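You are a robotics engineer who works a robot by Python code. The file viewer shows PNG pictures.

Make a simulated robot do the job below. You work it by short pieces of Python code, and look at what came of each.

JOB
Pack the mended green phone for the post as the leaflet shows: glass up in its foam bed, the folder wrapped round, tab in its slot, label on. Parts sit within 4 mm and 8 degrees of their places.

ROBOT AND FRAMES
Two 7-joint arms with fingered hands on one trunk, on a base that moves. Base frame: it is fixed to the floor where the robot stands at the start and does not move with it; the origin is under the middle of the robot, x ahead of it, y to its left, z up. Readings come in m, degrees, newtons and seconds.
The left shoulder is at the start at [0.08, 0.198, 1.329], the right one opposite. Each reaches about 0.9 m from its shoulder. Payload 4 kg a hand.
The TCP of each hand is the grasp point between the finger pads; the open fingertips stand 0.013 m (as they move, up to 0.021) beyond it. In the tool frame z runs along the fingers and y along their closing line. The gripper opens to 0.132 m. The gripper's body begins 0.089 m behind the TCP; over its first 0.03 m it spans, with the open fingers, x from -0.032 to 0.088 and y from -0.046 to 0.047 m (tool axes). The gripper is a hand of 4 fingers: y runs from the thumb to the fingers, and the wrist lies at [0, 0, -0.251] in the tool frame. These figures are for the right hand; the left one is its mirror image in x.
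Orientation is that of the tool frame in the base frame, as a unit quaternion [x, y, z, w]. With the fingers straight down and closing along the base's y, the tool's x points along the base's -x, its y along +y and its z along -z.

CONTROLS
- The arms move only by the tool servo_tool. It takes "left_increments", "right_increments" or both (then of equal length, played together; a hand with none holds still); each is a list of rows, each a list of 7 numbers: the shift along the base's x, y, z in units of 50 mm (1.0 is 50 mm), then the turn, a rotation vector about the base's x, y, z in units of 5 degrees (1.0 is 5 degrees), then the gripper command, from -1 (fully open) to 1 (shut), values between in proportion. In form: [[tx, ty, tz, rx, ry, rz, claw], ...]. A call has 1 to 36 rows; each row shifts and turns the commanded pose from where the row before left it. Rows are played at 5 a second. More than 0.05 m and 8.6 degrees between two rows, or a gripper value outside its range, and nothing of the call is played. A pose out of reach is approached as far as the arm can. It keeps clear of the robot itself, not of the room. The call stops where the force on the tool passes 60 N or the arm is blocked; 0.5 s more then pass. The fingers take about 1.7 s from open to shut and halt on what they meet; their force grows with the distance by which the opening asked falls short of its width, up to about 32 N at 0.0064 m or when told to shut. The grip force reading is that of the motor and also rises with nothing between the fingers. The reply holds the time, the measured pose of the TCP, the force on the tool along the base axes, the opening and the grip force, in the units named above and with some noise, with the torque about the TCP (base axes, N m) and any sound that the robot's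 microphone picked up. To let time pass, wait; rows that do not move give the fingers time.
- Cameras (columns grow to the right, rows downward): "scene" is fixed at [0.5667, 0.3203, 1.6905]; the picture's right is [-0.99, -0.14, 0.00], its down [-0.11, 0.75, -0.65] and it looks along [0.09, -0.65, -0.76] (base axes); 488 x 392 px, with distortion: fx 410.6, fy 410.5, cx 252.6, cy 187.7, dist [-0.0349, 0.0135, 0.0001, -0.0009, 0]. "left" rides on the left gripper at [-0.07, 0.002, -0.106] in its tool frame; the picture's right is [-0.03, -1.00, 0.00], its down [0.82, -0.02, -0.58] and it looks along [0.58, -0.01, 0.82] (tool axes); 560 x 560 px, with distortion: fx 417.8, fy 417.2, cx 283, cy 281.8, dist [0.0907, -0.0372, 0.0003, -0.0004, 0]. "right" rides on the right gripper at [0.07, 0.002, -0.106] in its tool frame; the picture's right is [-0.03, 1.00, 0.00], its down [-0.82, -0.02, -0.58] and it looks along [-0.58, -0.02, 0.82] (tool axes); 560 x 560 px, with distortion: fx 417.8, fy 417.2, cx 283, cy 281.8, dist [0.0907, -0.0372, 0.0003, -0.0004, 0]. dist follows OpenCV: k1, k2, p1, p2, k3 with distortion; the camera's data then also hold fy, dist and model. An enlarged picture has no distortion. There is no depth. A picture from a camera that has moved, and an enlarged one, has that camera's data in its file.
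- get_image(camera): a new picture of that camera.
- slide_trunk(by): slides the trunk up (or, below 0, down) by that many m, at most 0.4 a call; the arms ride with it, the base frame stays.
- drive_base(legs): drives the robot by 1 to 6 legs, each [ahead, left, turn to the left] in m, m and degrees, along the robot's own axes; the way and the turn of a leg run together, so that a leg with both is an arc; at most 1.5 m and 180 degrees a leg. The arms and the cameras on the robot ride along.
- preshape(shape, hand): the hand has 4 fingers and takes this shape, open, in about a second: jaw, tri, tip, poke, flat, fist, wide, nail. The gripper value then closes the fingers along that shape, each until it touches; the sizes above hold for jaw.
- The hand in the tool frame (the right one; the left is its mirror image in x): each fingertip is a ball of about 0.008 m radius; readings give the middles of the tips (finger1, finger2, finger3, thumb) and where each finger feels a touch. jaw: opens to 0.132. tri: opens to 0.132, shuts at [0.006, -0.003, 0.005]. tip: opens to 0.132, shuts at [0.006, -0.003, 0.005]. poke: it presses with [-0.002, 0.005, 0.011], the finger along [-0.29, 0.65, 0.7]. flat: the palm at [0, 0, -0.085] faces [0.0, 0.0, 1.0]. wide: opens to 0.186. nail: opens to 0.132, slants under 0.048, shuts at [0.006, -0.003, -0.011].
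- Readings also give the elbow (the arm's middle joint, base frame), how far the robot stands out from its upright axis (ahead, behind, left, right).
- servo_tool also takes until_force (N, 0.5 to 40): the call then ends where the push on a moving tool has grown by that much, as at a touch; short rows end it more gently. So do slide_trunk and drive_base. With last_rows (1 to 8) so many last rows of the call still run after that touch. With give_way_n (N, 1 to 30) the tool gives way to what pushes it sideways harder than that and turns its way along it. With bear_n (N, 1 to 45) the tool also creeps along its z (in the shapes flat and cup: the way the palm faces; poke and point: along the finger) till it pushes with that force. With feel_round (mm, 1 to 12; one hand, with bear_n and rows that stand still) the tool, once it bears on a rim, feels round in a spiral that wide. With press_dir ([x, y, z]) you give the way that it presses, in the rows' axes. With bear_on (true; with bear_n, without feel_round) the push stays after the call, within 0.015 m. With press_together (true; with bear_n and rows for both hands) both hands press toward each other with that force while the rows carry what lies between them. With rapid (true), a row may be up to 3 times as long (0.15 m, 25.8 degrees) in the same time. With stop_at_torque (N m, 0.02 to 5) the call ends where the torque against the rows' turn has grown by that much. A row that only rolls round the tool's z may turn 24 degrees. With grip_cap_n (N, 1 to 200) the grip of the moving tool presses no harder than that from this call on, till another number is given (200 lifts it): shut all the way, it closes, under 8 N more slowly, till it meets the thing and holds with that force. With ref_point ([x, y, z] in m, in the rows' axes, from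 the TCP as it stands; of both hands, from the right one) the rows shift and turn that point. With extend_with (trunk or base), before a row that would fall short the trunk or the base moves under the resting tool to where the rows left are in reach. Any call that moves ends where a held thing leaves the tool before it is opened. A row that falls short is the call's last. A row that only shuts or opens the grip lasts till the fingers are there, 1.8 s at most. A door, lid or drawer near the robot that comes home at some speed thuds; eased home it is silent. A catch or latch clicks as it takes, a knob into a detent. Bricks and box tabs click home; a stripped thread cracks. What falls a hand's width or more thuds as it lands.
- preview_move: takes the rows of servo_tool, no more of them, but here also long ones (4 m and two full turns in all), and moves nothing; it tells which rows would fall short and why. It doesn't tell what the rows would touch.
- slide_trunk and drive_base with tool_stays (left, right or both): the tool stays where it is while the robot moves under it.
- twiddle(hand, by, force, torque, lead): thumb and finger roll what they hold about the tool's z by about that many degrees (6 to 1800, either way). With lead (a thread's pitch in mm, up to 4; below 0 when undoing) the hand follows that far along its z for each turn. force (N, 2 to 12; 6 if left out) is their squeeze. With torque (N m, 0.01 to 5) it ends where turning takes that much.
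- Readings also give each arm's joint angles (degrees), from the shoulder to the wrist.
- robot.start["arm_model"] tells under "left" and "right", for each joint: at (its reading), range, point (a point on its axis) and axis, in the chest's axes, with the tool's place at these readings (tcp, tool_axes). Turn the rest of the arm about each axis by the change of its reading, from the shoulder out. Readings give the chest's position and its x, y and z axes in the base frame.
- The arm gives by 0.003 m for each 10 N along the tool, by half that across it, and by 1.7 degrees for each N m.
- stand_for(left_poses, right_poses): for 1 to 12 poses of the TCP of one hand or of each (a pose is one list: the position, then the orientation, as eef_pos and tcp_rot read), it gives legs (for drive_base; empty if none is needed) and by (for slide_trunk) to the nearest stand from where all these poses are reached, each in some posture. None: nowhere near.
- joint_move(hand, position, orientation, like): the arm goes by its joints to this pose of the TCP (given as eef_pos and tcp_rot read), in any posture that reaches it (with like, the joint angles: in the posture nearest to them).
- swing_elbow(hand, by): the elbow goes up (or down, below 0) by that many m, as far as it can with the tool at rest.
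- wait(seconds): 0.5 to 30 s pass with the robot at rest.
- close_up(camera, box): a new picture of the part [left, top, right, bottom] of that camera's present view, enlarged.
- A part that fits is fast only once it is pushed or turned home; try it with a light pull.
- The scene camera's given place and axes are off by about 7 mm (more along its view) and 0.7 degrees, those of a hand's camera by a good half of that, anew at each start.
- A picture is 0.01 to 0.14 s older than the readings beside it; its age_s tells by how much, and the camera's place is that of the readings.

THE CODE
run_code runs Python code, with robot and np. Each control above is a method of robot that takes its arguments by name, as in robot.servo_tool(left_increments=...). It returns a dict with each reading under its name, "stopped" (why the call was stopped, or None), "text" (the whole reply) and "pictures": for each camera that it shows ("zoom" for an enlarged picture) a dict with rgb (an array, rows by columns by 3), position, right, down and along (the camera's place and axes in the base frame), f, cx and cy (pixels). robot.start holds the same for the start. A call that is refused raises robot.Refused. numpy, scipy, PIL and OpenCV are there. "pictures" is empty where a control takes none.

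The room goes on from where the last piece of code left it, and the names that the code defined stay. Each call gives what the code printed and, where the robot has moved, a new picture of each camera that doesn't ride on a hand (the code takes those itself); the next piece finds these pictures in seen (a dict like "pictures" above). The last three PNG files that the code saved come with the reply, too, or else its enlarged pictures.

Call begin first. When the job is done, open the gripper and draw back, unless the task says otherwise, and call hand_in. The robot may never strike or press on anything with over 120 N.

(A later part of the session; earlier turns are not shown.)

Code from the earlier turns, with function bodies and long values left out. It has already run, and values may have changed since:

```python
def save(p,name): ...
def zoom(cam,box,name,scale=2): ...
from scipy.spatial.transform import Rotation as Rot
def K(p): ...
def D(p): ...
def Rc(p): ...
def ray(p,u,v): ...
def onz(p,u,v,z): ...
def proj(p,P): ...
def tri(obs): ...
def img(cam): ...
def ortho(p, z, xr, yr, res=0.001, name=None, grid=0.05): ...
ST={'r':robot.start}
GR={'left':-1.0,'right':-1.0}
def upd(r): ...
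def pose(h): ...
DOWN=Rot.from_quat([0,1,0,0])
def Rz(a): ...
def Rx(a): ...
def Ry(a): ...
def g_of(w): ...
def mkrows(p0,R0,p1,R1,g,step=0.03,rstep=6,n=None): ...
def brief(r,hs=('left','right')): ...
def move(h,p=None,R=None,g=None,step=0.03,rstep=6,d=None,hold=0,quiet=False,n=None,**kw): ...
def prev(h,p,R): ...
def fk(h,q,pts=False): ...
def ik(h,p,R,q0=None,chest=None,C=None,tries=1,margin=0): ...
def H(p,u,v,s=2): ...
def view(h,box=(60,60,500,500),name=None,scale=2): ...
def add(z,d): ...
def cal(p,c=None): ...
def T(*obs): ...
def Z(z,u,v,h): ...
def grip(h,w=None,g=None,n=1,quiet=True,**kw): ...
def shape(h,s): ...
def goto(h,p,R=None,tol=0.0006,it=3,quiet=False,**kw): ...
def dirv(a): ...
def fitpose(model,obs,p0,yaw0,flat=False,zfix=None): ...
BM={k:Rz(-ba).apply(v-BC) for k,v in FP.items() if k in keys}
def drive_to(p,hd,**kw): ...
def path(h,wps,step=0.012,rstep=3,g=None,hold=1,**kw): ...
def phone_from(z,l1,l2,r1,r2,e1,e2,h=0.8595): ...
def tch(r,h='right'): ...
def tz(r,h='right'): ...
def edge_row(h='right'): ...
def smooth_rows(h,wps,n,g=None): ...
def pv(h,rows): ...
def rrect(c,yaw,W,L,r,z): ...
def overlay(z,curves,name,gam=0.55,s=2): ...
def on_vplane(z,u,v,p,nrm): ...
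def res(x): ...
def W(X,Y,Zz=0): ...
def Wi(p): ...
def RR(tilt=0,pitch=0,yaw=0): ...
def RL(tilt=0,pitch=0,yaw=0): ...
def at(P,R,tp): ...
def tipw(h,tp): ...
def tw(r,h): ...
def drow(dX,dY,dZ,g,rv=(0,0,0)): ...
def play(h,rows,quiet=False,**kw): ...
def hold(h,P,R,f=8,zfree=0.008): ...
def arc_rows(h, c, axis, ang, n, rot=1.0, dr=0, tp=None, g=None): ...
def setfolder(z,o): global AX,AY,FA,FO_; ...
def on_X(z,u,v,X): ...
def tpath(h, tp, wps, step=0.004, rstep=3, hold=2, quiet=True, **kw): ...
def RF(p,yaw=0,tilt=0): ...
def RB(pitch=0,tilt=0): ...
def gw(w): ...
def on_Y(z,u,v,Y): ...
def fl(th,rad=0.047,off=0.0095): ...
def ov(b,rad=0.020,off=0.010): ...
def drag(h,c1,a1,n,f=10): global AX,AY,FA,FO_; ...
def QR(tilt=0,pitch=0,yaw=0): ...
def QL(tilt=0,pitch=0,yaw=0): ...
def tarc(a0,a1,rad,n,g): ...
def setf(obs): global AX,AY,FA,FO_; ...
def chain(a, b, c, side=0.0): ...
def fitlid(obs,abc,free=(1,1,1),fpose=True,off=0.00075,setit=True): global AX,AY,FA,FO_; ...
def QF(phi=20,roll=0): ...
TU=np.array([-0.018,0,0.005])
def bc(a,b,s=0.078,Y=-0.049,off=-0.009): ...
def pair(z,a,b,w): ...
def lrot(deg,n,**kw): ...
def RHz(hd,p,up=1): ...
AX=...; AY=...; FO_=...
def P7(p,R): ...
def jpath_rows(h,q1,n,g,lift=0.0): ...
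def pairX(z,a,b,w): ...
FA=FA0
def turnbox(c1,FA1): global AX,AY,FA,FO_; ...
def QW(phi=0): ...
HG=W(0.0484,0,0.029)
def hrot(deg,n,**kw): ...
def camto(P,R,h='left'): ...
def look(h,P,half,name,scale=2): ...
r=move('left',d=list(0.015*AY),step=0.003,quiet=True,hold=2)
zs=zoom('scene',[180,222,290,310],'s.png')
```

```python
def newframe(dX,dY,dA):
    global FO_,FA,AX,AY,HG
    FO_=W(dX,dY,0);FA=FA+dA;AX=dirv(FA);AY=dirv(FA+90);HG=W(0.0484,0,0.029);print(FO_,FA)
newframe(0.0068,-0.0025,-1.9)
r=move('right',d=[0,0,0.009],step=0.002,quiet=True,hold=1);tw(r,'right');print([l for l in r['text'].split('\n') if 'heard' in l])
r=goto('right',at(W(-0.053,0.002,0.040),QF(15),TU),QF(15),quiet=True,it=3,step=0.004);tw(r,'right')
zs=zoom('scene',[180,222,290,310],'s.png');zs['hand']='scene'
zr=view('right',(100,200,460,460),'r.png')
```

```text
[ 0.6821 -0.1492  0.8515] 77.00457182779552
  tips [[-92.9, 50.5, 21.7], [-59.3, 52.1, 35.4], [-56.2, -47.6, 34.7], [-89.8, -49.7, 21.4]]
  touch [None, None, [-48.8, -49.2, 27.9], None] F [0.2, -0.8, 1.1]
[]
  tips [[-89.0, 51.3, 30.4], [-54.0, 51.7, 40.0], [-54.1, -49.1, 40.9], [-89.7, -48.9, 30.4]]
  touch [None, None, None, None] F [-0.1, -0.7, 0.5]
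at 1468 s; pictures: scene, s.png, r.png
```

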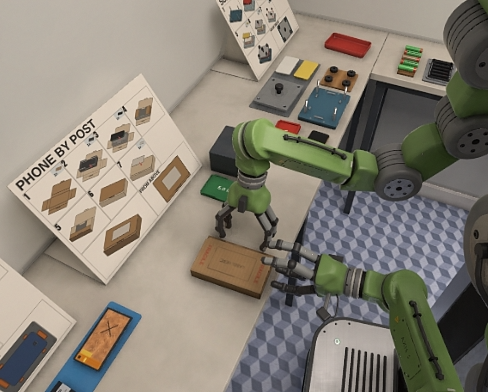

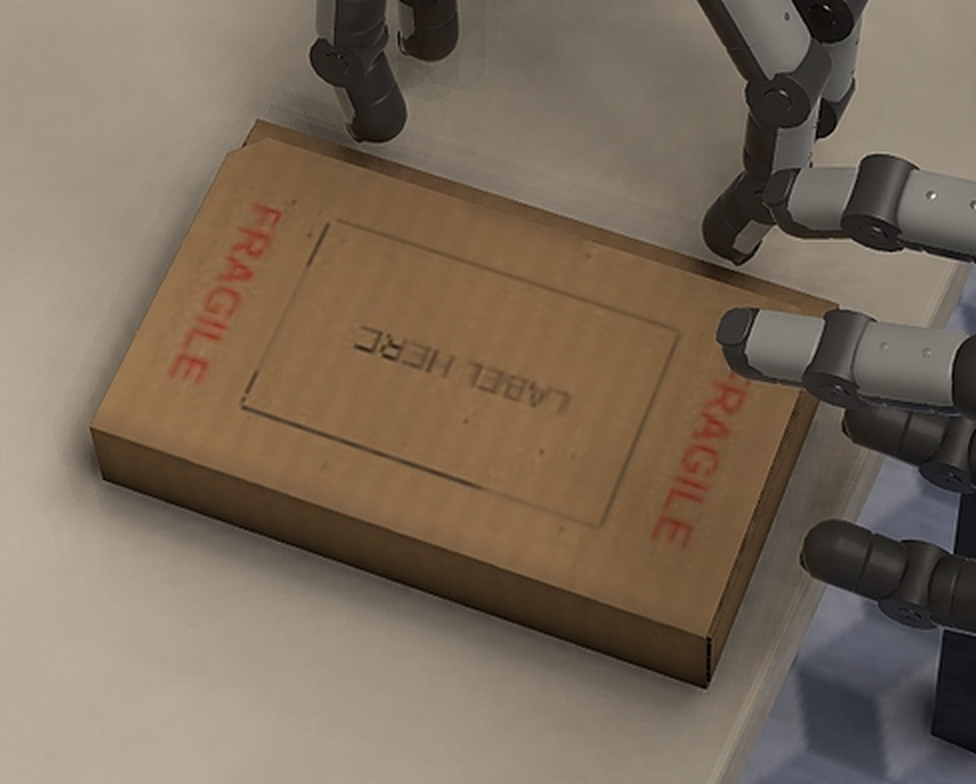

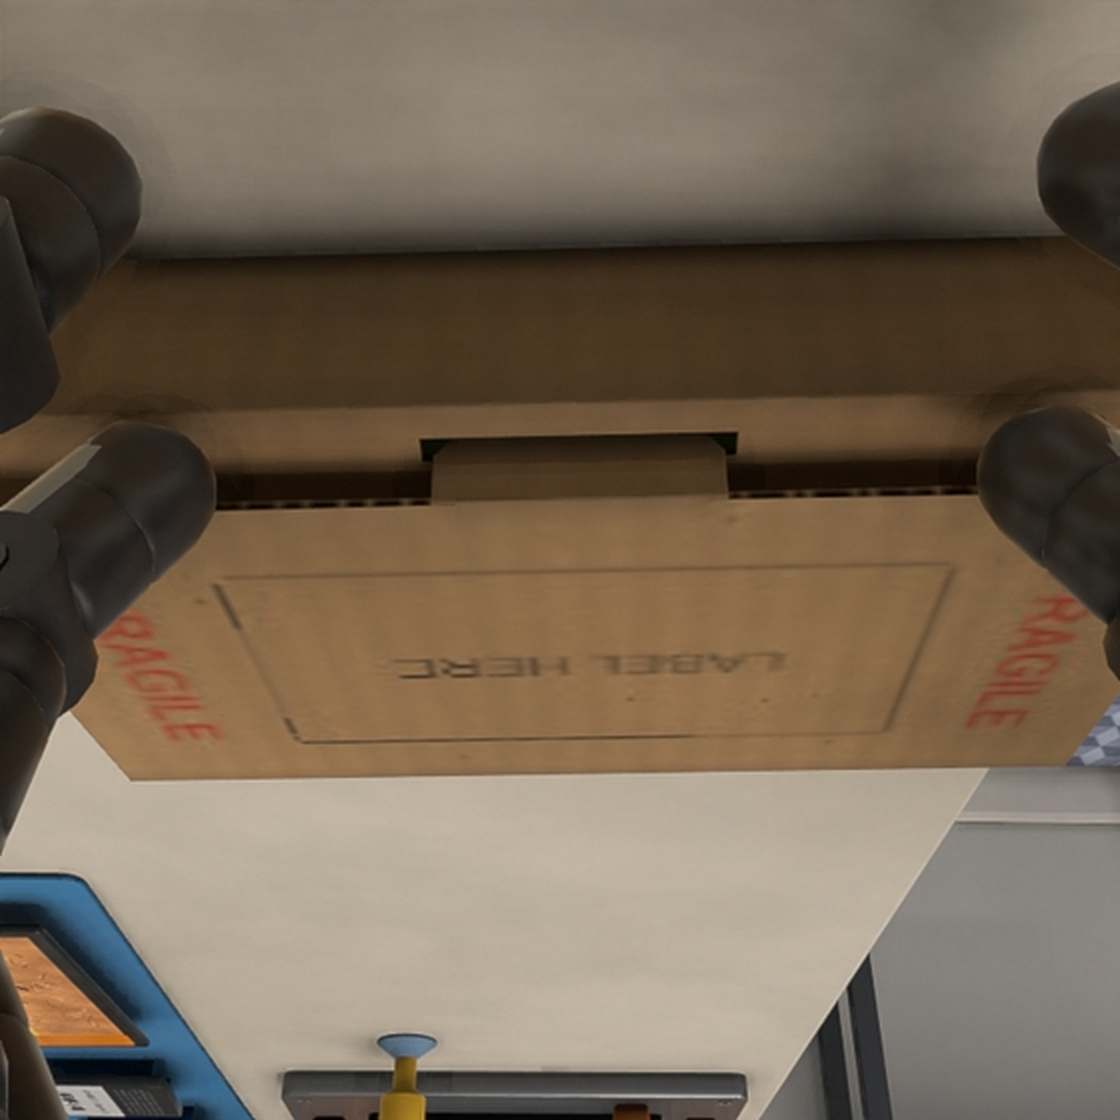

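```python
r=goto('right',at(W(-0.0505,0.002,0.039),QF(15),TU),QF(15),quiet=True,it=4,step=0.004);tw(r,'right')
r=play('right',[[0]*6+[GR['right']]]*14,bear_n=10,bear_on=True,press_dir=[0,0,-1],quiet=True);tw(r,'right');print([l for l in r['text'].split('\n') if 'heard' in l])
RE=Rz(FA-10)*Rx(-80)*DOWN
TE1=np.array([0.018,0.0523,0.005])
print(Rz(-FA).apply(RE.apply([0.018,0.0523,0.005])),Rz(-FA).apply(RE.apply([-0.018,0.0523,0.005])))
zr=view('right',(100,200,460,460),'r.png')
```

```text
tips [[-84.3, 52.1, 29.2], [-49.2, 52.6, 38.4], [-49.2, -48.2, 39.9], [-84.9, -48.1, 29.8]]
  touch [None, None, None, None] F [-0.2, -0.4, 0.4]
  tips [[-83.7, 51.9, 25.0], [-48.6, 52.7, 34.4], [-49.7, -49.5, 36.1], [-84.4, -48.3, 25.0]]
  touch [None, [-48.4, 56.0, 26.1], [-47.7, -52.4, 25.9], None] F [-0.07, -0.64, 8.99]
[]
[-0.017   0.0072 -0.0524] [ 0.0184  0.001  -0.0524]
at 1475 s; pictures: scene, r.png
```

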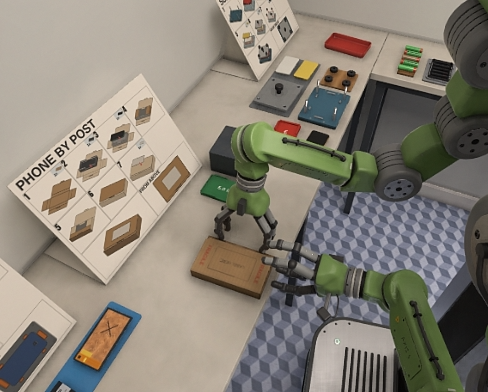

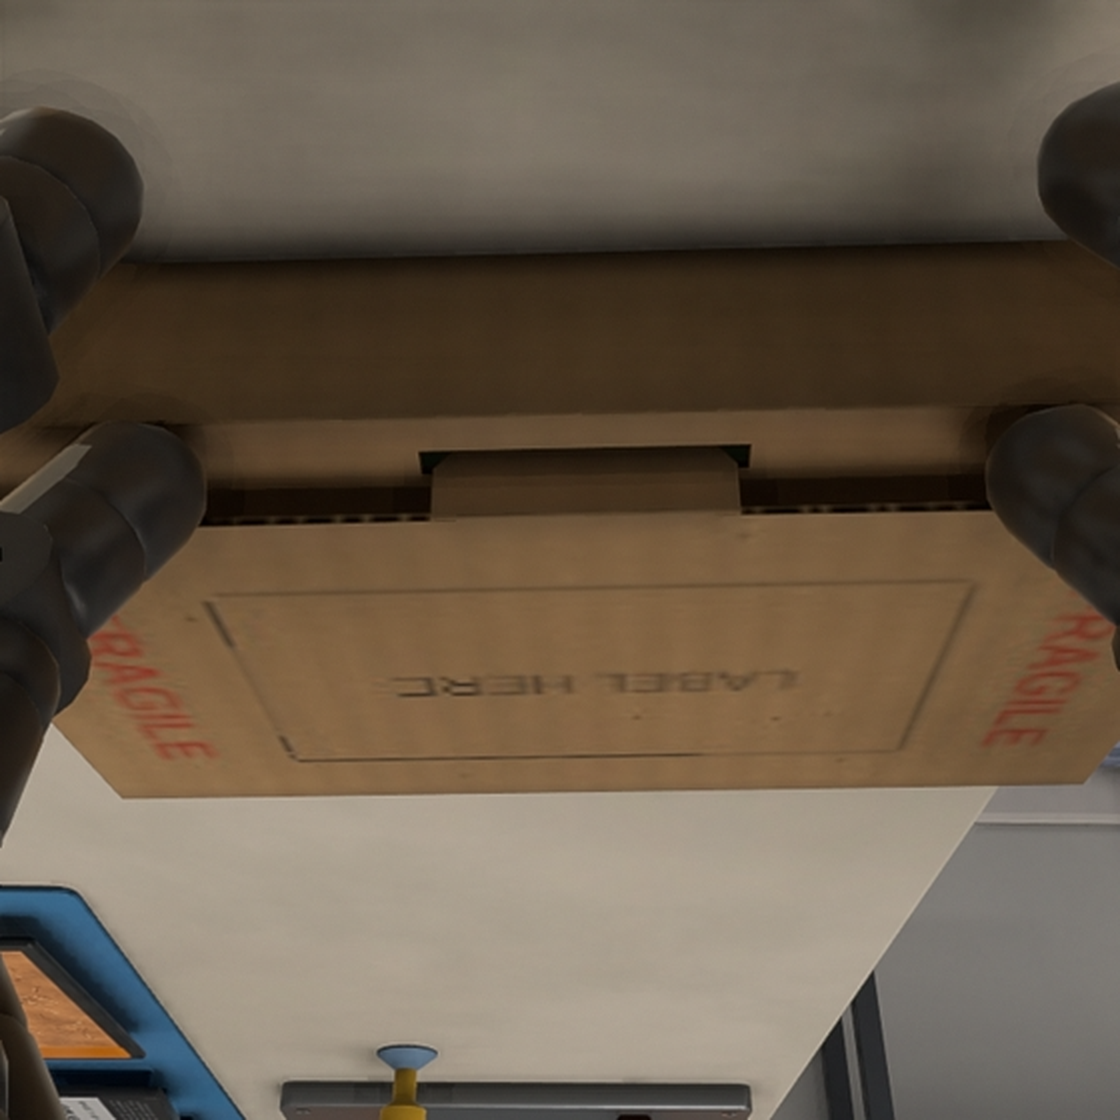

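```python
RE=Rz(FA+9)*Rx(-80)*DOWN
r=goto('left',at(W(-0.027,0.104,0.0355),RE,TE1),RE,quiet=True,step=0.006,rstep=3,it=1);tw(r,'left')
r=goto('left',at(W(-0.027,0.095,0.0355),RE,TE1),RE,quiet=True,step=0.004,it=4);tw(r,'left')
r=play('left',[[0]*6+[GR['left']]]*20,bear_n=3,press_dir=list(-AY),quiet=True);tw(r,'left');tw(r,'right');print([l for l in r['text'].split('\n') if 'heard' in l])
zl=view('left',(60,160,260,420),'l.png')
```

```text
tips [[7.1, 107.5, 34.9], [-28.5, 101.6, 33.4], [-25.3, 84.9, 138.4], [10.7, 90.4, 139.2]]
  touch [None, None, None, None] F [0.2, 0.4, 0.7]
  tips [[7.1, 100.3, 33.4], [-28.4, 94.6, 32.3], [-24.0, 77.1, 137.2], [12.0, 82.6, 137.6]]
  touch [None, None, None, None] F [-0.1, -1.4, -0.1]
  tips [[7.9, 93.5, 32.7], [-27.9, 88.7, 32.7], [-23.2, 70.0, 136.5], [12.8, 75.3, 136.8]]
  touch [None, [-27.2, 81.1, 32.8], None, None] F [-1.74, 0.51, 0.09]
  tips [[-84.8, 51.7, 26.6], [-49.9, 51.7, 35.6], [-49.6, -48.8, 36.4], [-84.7, -48.5, 26.2]]
  touch [None, [-49.8, 54.9, 27.1], [-49.8, -52.3, 26.5], None] F [-0.15, -0.16, 10.0]
[]
at 1485 s; pictures: scene, l.png
```

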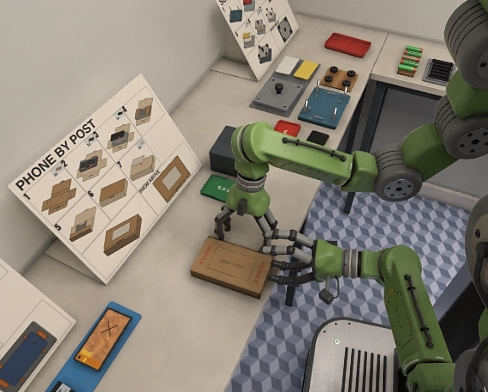

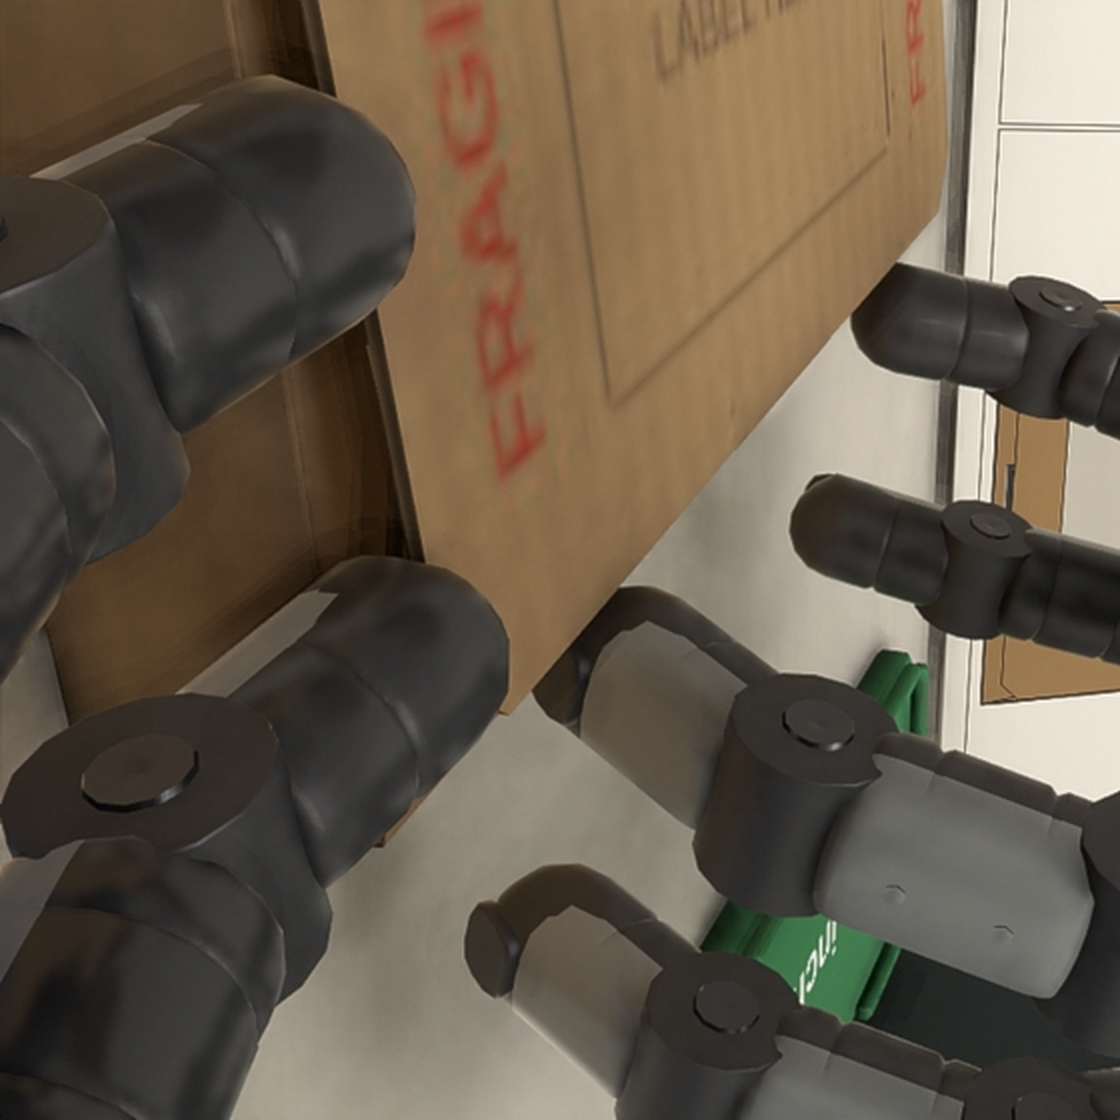

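```python
def hlift(deg,n,f=3.5,rot=0.0,tp=TE1):
    r=play('left',arc_rows('left',HG,AY,deg,n,rot=rot,tp=tp)+[[0]*6+[GR['left']]]*3,quiet=True,bear_n=f,press_dir=list(-AY))
    p=np.array(r['left_eef_pos']);R=Rot.from_quat(r['left_tcp_rot']);t=r.get('left_touch') or [None]*4
    F=Rz(-FA).apply(r.get('left_mean force',r['left_force']));Fr=Rz(-FA).apply(r.get('right_mean force',r['right_force']))
    print('tip',(Wi(p+R.apply(r['left_fingertips'][1]))*1000).round(1),'touch',[None if a is None else (Wi(p+R.apply(a))*1000).round(1).tolist() for a in t],'F',F.round(1),'Fr',Fr.round(1),[l for l in r['text'].split('\n') if 'heard' in l],r['stopped'])
    return r
for i in range(3):
    r=hlift(1.5,4)
zr=view('right',(100,200,460,460),'r.png');zl=view('left',(60,160,260,420),'l.png')
```

```text
tip [-28.3  89.8  34.3] touch [None, [-27.0, 82.4, 31.4], None, None] F [ 0.2  3.6 -0.5] Fr [-0.2 -1.2  9.3] [] None
tip [-28.8  88.5  36.2] touch [None, [-28.0, 81.9, 33.0], None, None] F [-0.7  3.2 -0.9] Fr [-0.7 -0.9 10.2] [] None
tip [-28.3  87.9  35.2] touch [None, [-24.9, 80.7, 31.3], None, None] F [-1.1  3.4 -3.2] Fr [ 0.  -1.8  9.4] [] None
at 1492 s; pictures: scene, r.png, l.png
```

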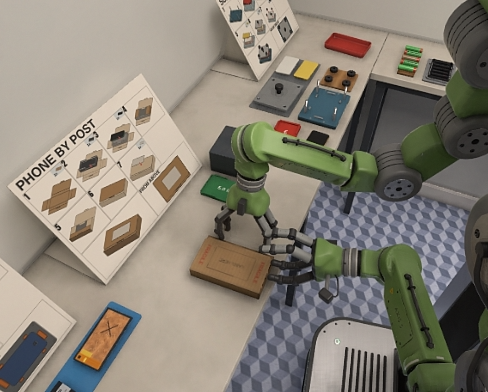

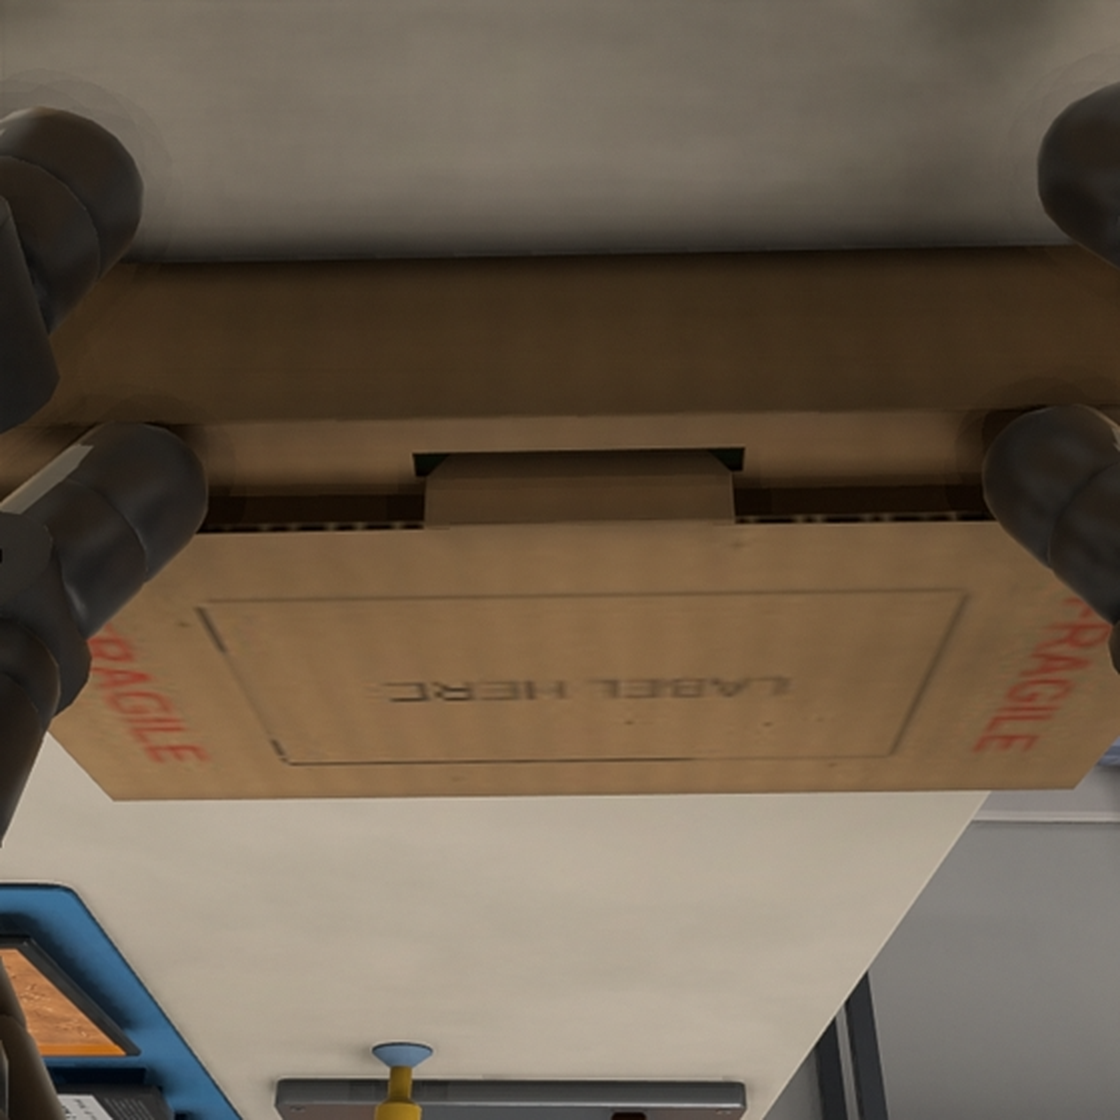

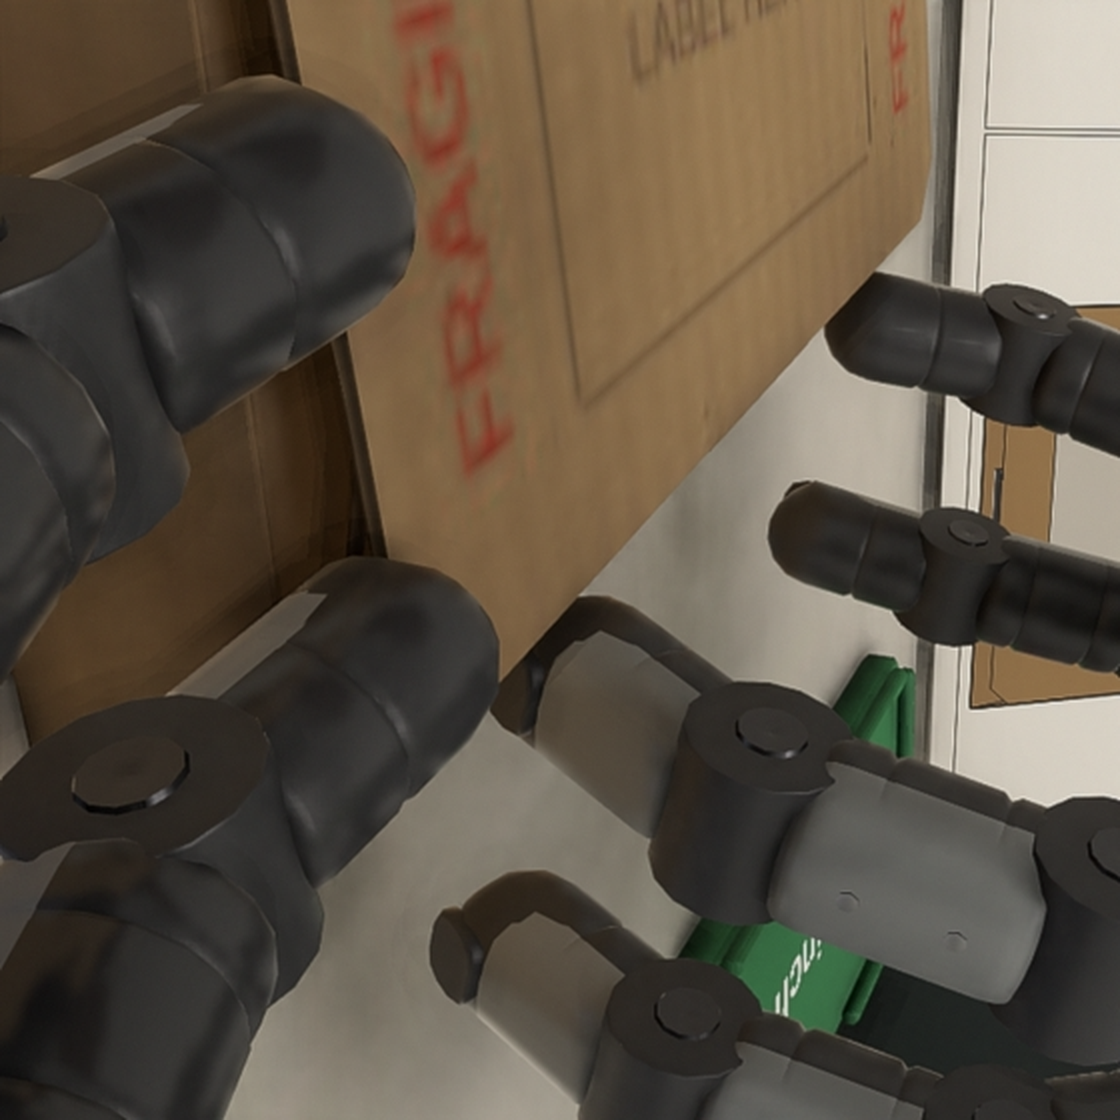

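```python
for i in range(4):
    r=hlift(1.0,3)
    if r['stopped'] or abs(r['left_mean force'][2])>8 or r['left_mean force'][2]>-0.5: break
zr=view('right',(100,200,460,460),'r.png');zl=view('left',(60,160,260,420),'l.png')
```

```text
tip [-27.7  88.8  38.1] touch [None, [-25.5, 81.3, 33.8], None, None] F [-0.1  3.  -5.6] Fr [-1.7 -1.3  9.6] [] None
tip [-26.4  86.5  41.8] touch [None, [-27.0, 78.4, 41.3], None, None] F [0.6 3.2 0. ] Fr [-1.4 -2.   9.4] [] None
at 1497 s; pictures: scene, r.png, l.png
```

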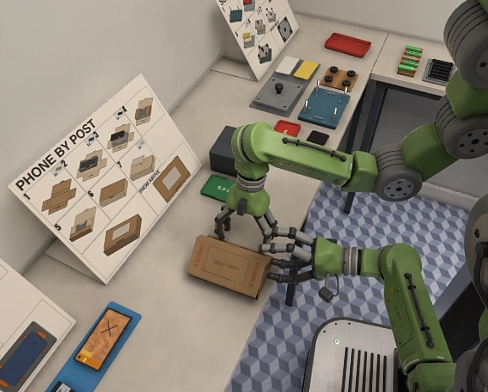

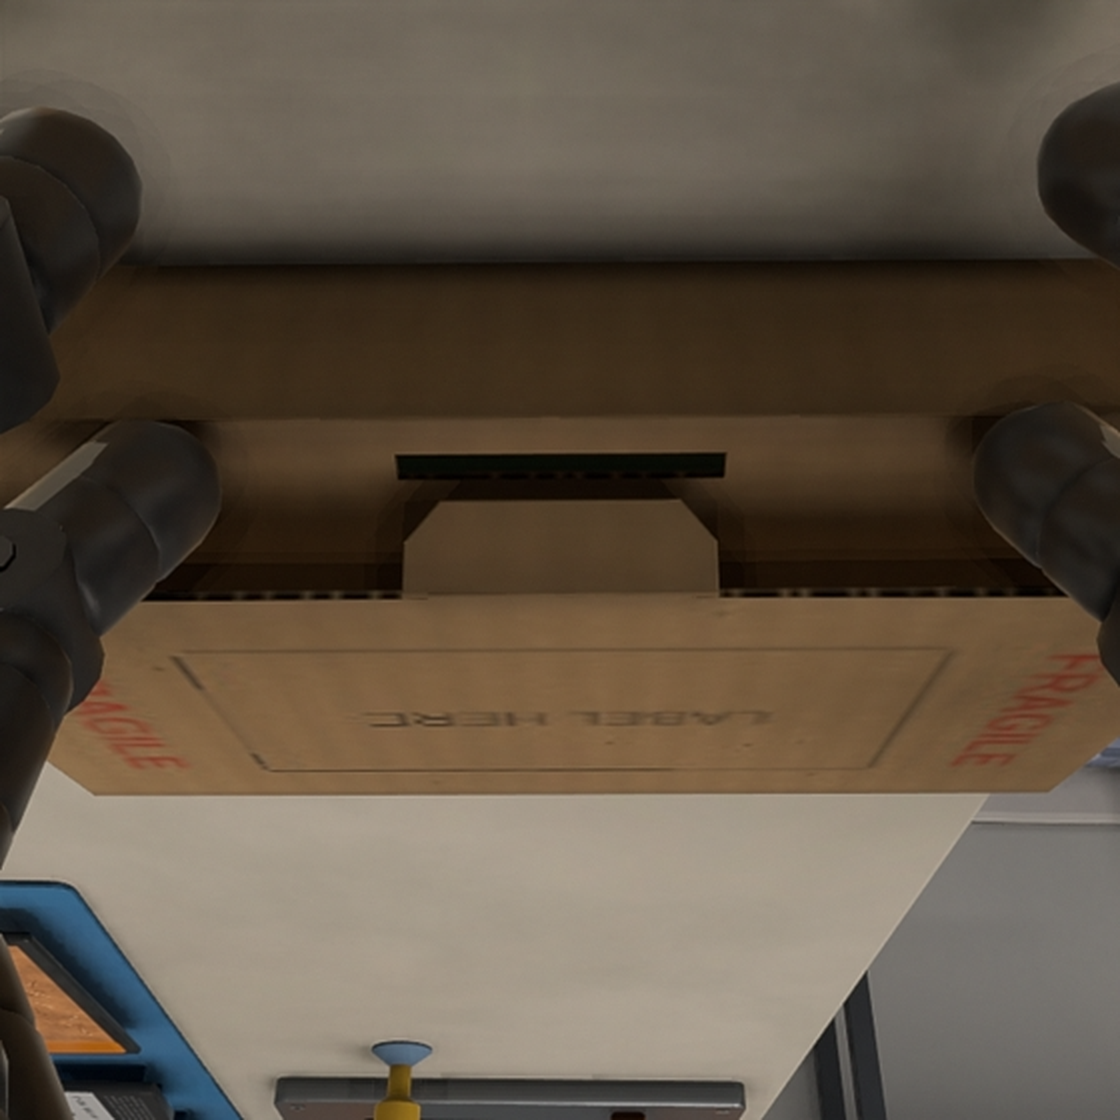

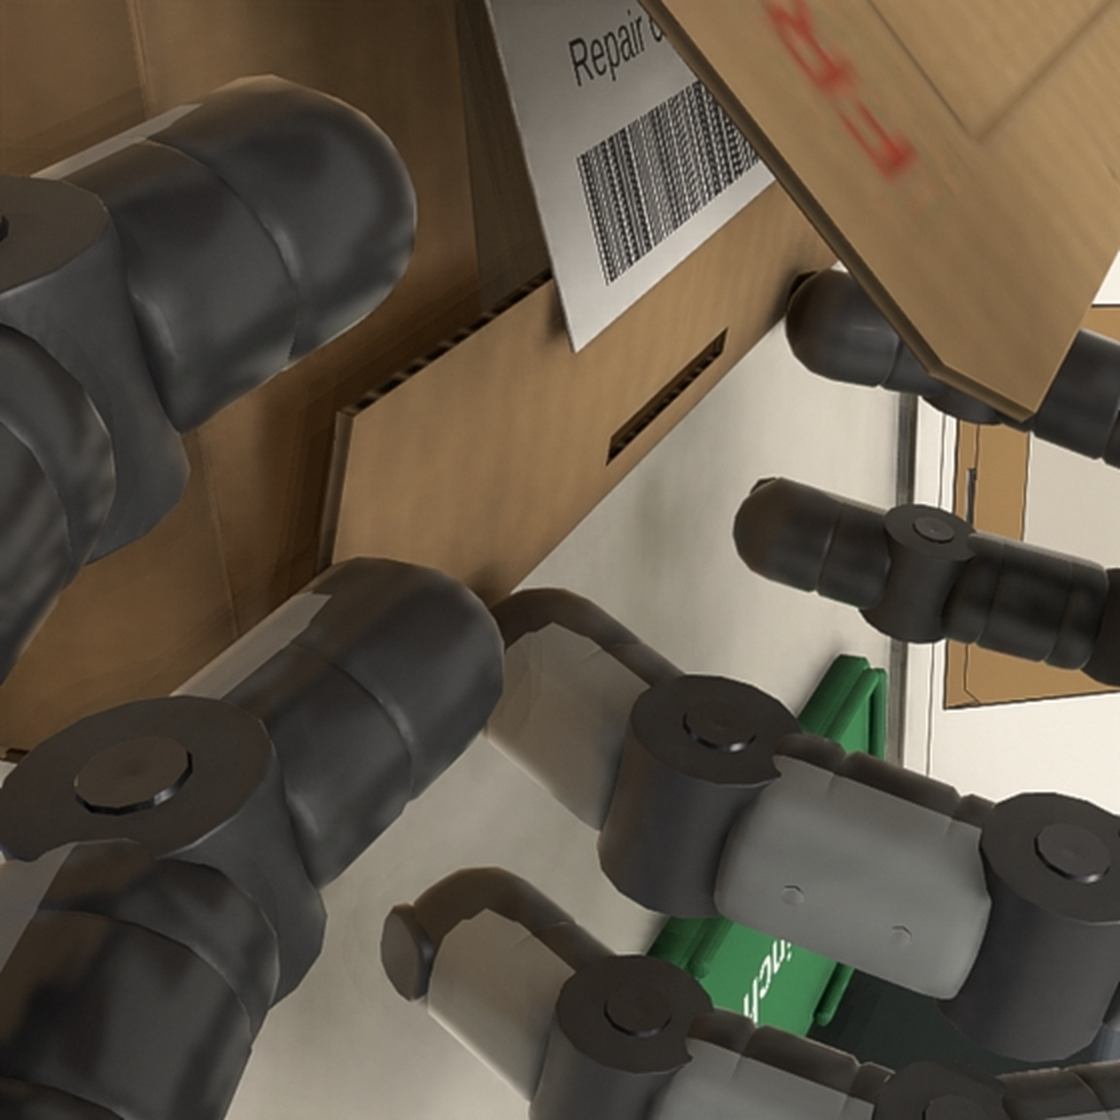

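```python
zl=view('left',(0,0,400,400),'l.png');zr=view('right',(60,160,500,500),'r.png');zs=zoom('scene',[175,215,295,311],'s.png');zs['hand']='scene'
tw(ST['r'],'left');tw(ST['r'],'right')
```

```text
tips [[8.7, 92.3, 41.0], [-26.4, 87.0, 41.0], [-22.7, 69.1, 144.8], [13.3, 74.4, 145.2]]
  touch [None, None, None, None] F [0.2, -0.04, -0.04]
  tips [[-84.6, 50.4, 25.0], [-50.3, 49.3, 34.7], [-50.2, -49.4, 35.1], [-84.6, -50.9, 26.2]]
  touch [None, [-47.0, 53.7, 26.1], [-49.7, -51.5, 26.3], None] F [1.18, -1.82, 9.12]
at 1498 s; pictures: scene, l.png, r.png, s.png
```

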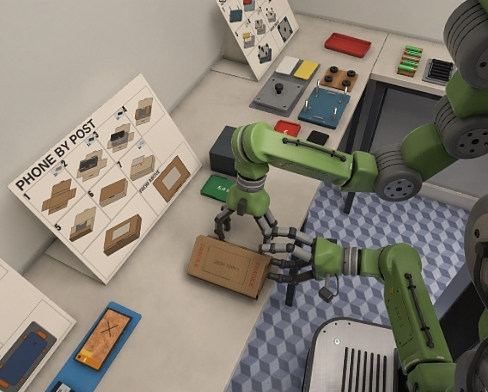

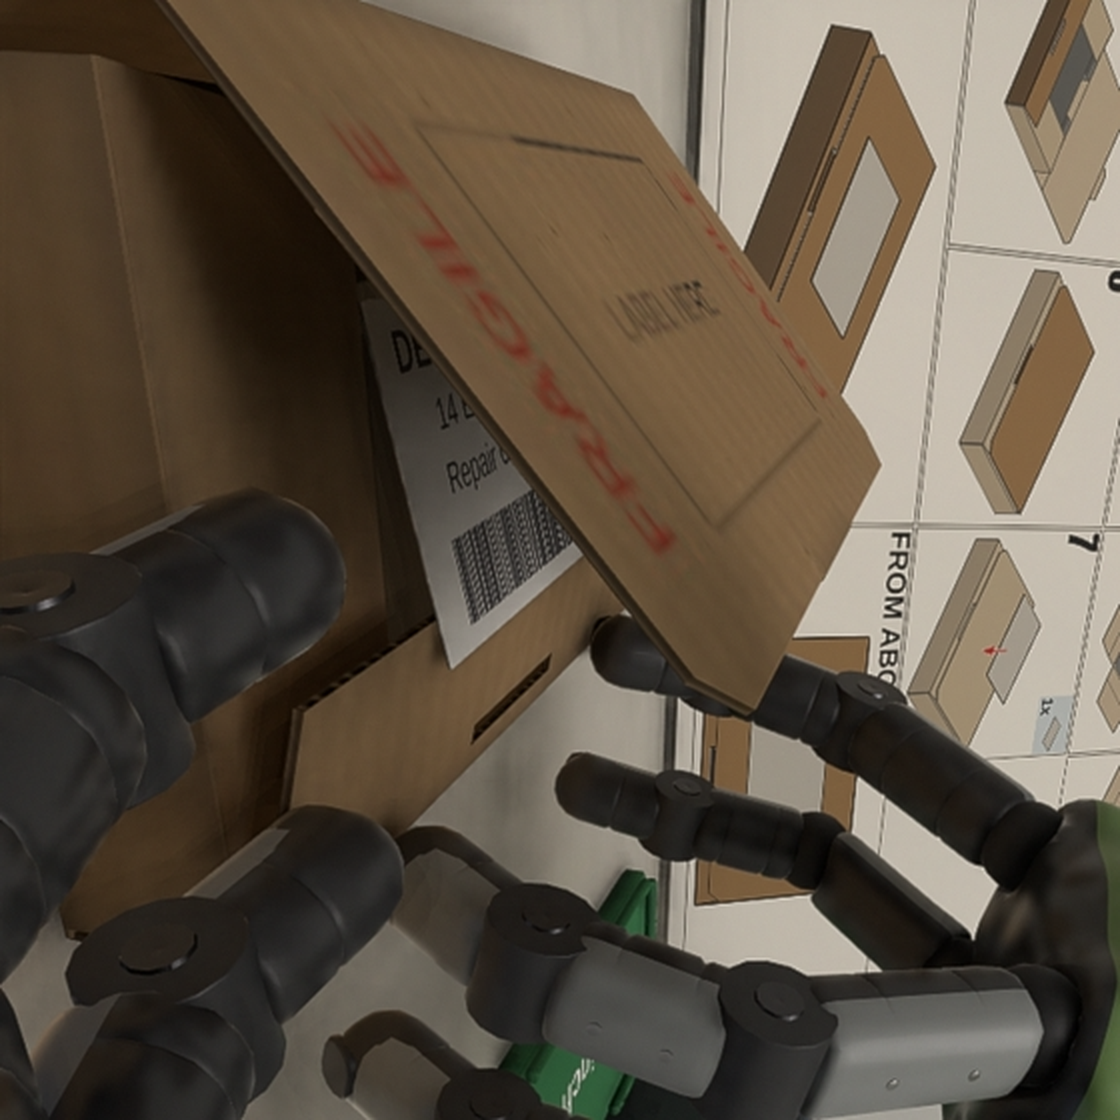

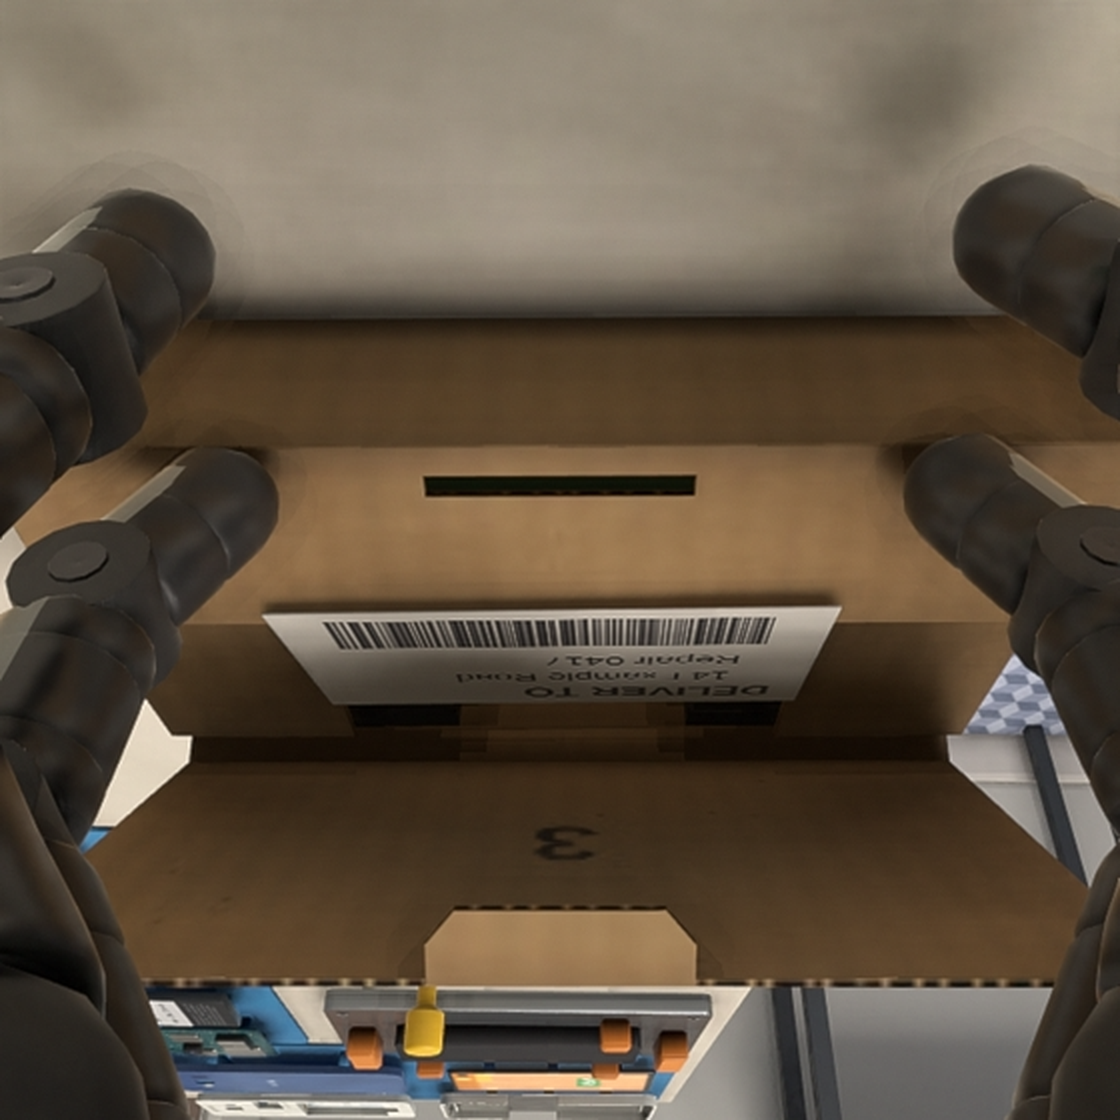

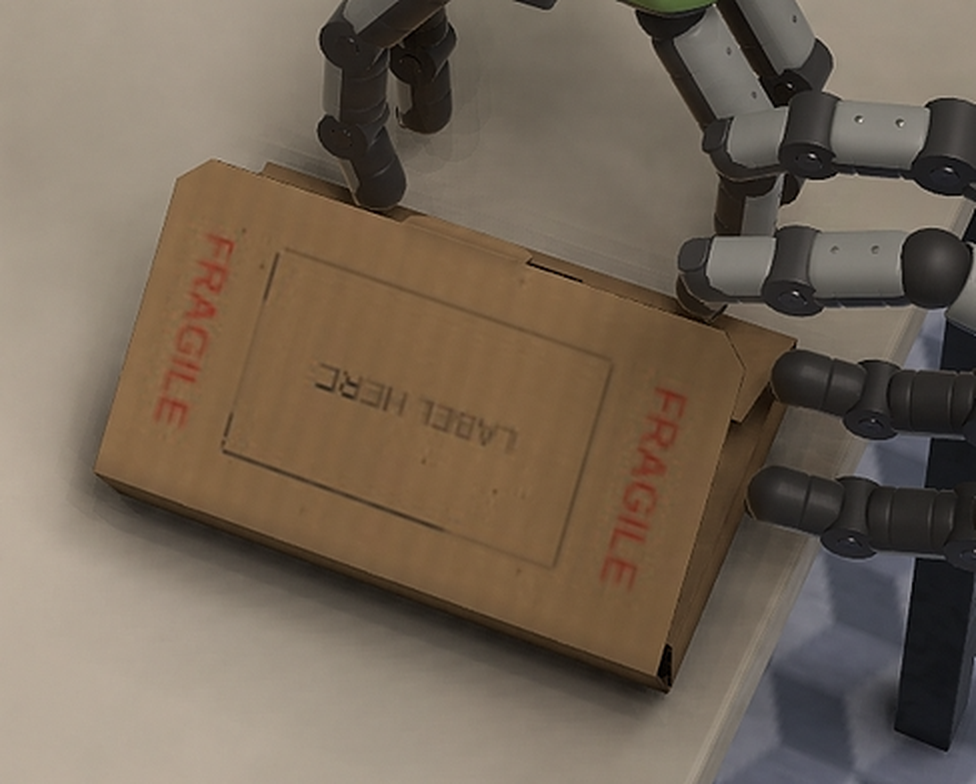

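```python
def TT(*obs):
    p,e=T(*obs);return (Wi(p)*1000).round(1),np.round(e,1)
try:
    print('label front +Y',TT((zl,452,668),(zr,841,606)))
    print('label rear +Y',TT((zl,362,298),(zr,794,700)))
    print('slot +Y front',TT((zl,473,743),(zr,696,475)))
    print('slot -Y front',TT((zl,549,670),(zr,424,477)))
    print('lid corner +Y',TT((zl,755,713),(zs,726,331)),TT((zl,690,668),(zs,746,377)))
    print('lid corner -Y',TT((zl,881,464),(zs,213,159)))
    print('lid hinge -Y',TT((zl,635,92),(zs,94,471)))
    print('flap tip +Y',TT((zl,302,708),(zs,738,422)))
except Exception as e: print(e)
```

```text
label front +Y (array([-21.2,  40.5,  35.6]), array([0., 0.]))
label rear +Y (array([27.6, 41. , 27.2]), array([0., 0.]))
slot +Y front (array([-44.3,  17.6,  27.9]), array([0., 0.]))
slot -Y front (array([-45.1, -20.5,  28. ]), array([0., 0.]))
lid corner +Y (array([-8.9, 72.1, 84.3]), array([0., 0.])) (array([-1. , 80.6, 78.7]), array([0., 0.]))
lid corner -Y (array([-10.8, -77.8,  84.4]), array([0., 0.]))
lid hinge -Y (array([ 58.8, -87.6,  24.4]), array([0., 0.]))
flap tip +Y (array([-14.2,  74.6,  31.2]), array([0., 0.]))
at 1498 s; pictures: none, as the robot has not moved
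```

```python
TE2=np.array([-0.018,0.0523,0.005])
RE=Rz(FA)*Rx(-80)*DOWN
r=tpath('left',TE2,[((0.008,0.100,0.056),RE),((0.004,0.072,0.058),RE)],step=0.004)
print(r['stopped'])
r=tpath('left',TE2,[((0.016,0.072,0.074),RE),((0.032,0.072,0.086),RE),((0.052,0.072,0.093),RE)],step=0.003)
print(r['stopped']);tw(r,'right')
zs=zoom('scene',[165,205,305,317],'s.png');zs['hand']='scene';zr=view('right',(60,160,500,560),'r.png')
```

```text
tips [[2.9, 72.5, 59.3], [-32.6, 72.8, 59.1], [-32.0, 54.3, 162.9], [4.4, 53.9, 163.4]]
  touch [None, None, None, None] F [-0.15, -0.31, -0.2]
None
  tips [[50.4, 71.9, 93.0], [14.9, 72.2, 92.8], [15.6, 53.8, 196.6], [52.0, 53.5, 197.1]]
  touch [None, None, None, None] F [-0.23, -0.08, -0.37]
None
  tips [[-84.4, 51.8, 24.2], [-49.8, 51.2, 34.1], [-49.5, -47.9, 34.0], [-84.6, -49.3, 24.9]]
  touch [None, [-47.0, 53.9, 25.6], [-48.9, -51.0, 25.3], None] F [-0.98, -1.21, 10.18]
at 1507 s; pictures: scene, s.png, r.png
```

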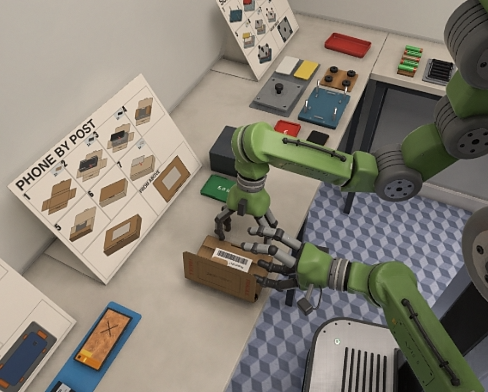

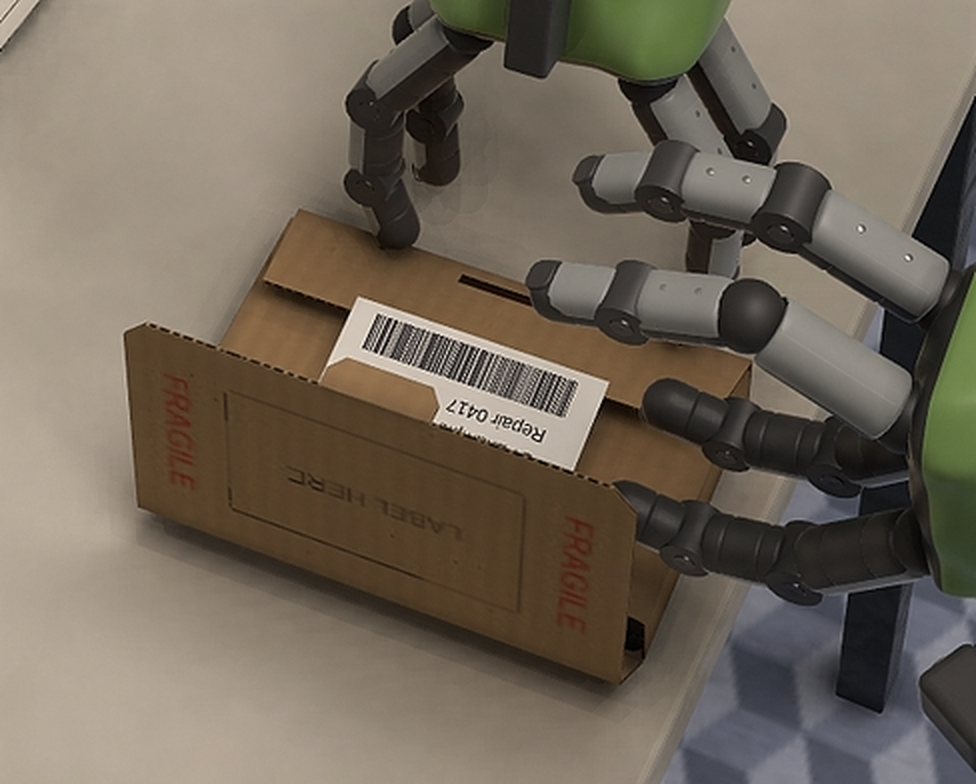

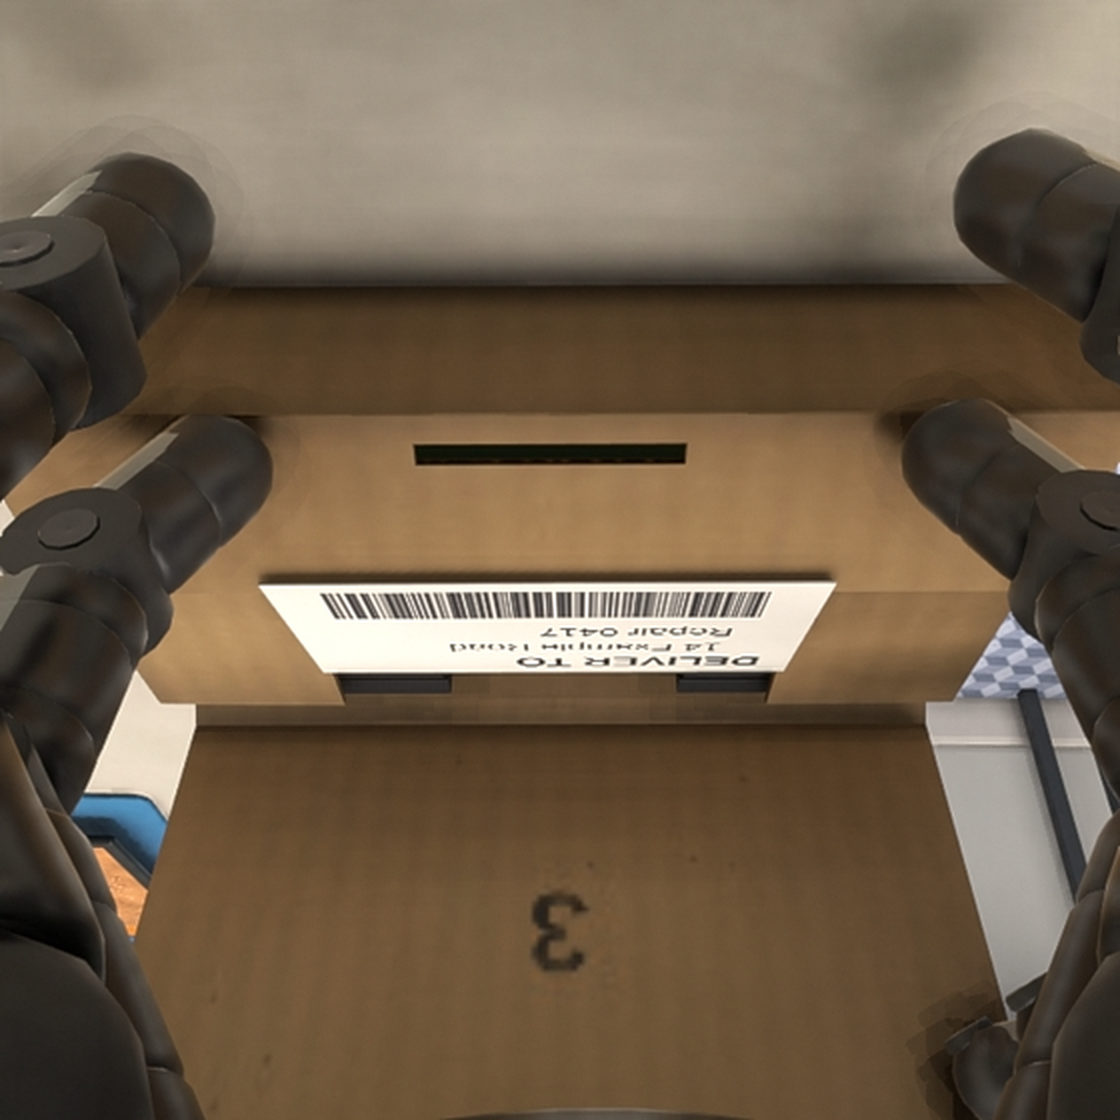

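```python
r=tpath('left',TE2,[((0.072,0.072,0.092),RE),((0.092,0.072,0.083),RE)],step=0.003)
print(r['stopped']);upd(robot.wait(seconds=1.5))
r=tpath('left',TE2,[((0.070,0.072,0.090),RE),((0.045,0.072,0.088),RE)],step=0.003)
zs=zoom('scene',[165,205,305,317],'s.png');zs['hand']='scene';zl=view('left',(0,0,560,560),'l.png');tw(ST['r'],'right')
```

```text
tips [[92.5, 70.8, 80.5], [55.7, 71.3, 81.3], [56.5, 53.3, 185.2], [92.9, 53.1, 185.7]]
  touch [None, None, None, None] F [0.0, 0.15, 0.03]
None
  tips [[45.8, 72.4, 86.2], [9.7, 72.0, 87.0], [10.4, 53.9, 190.9], [46.8, 53.8, 191.4]]
  touch [None, None, None, None] F [-0.17, 0.1, 0.28]
  tips [[-84.6, 51.0, 24.3], [-50.4, 51.4, 34.7], [-49.9, -50.5, 34.6], [-84.1, -49.0, 25.0]]
  touch [None, [-46.4, 54.7, 26.7], [-47.8, -52.1, 25.9], None] F [0.73, -1.04, 9.62]
at 1517 s; pictures: scene, s.png, l.png
```

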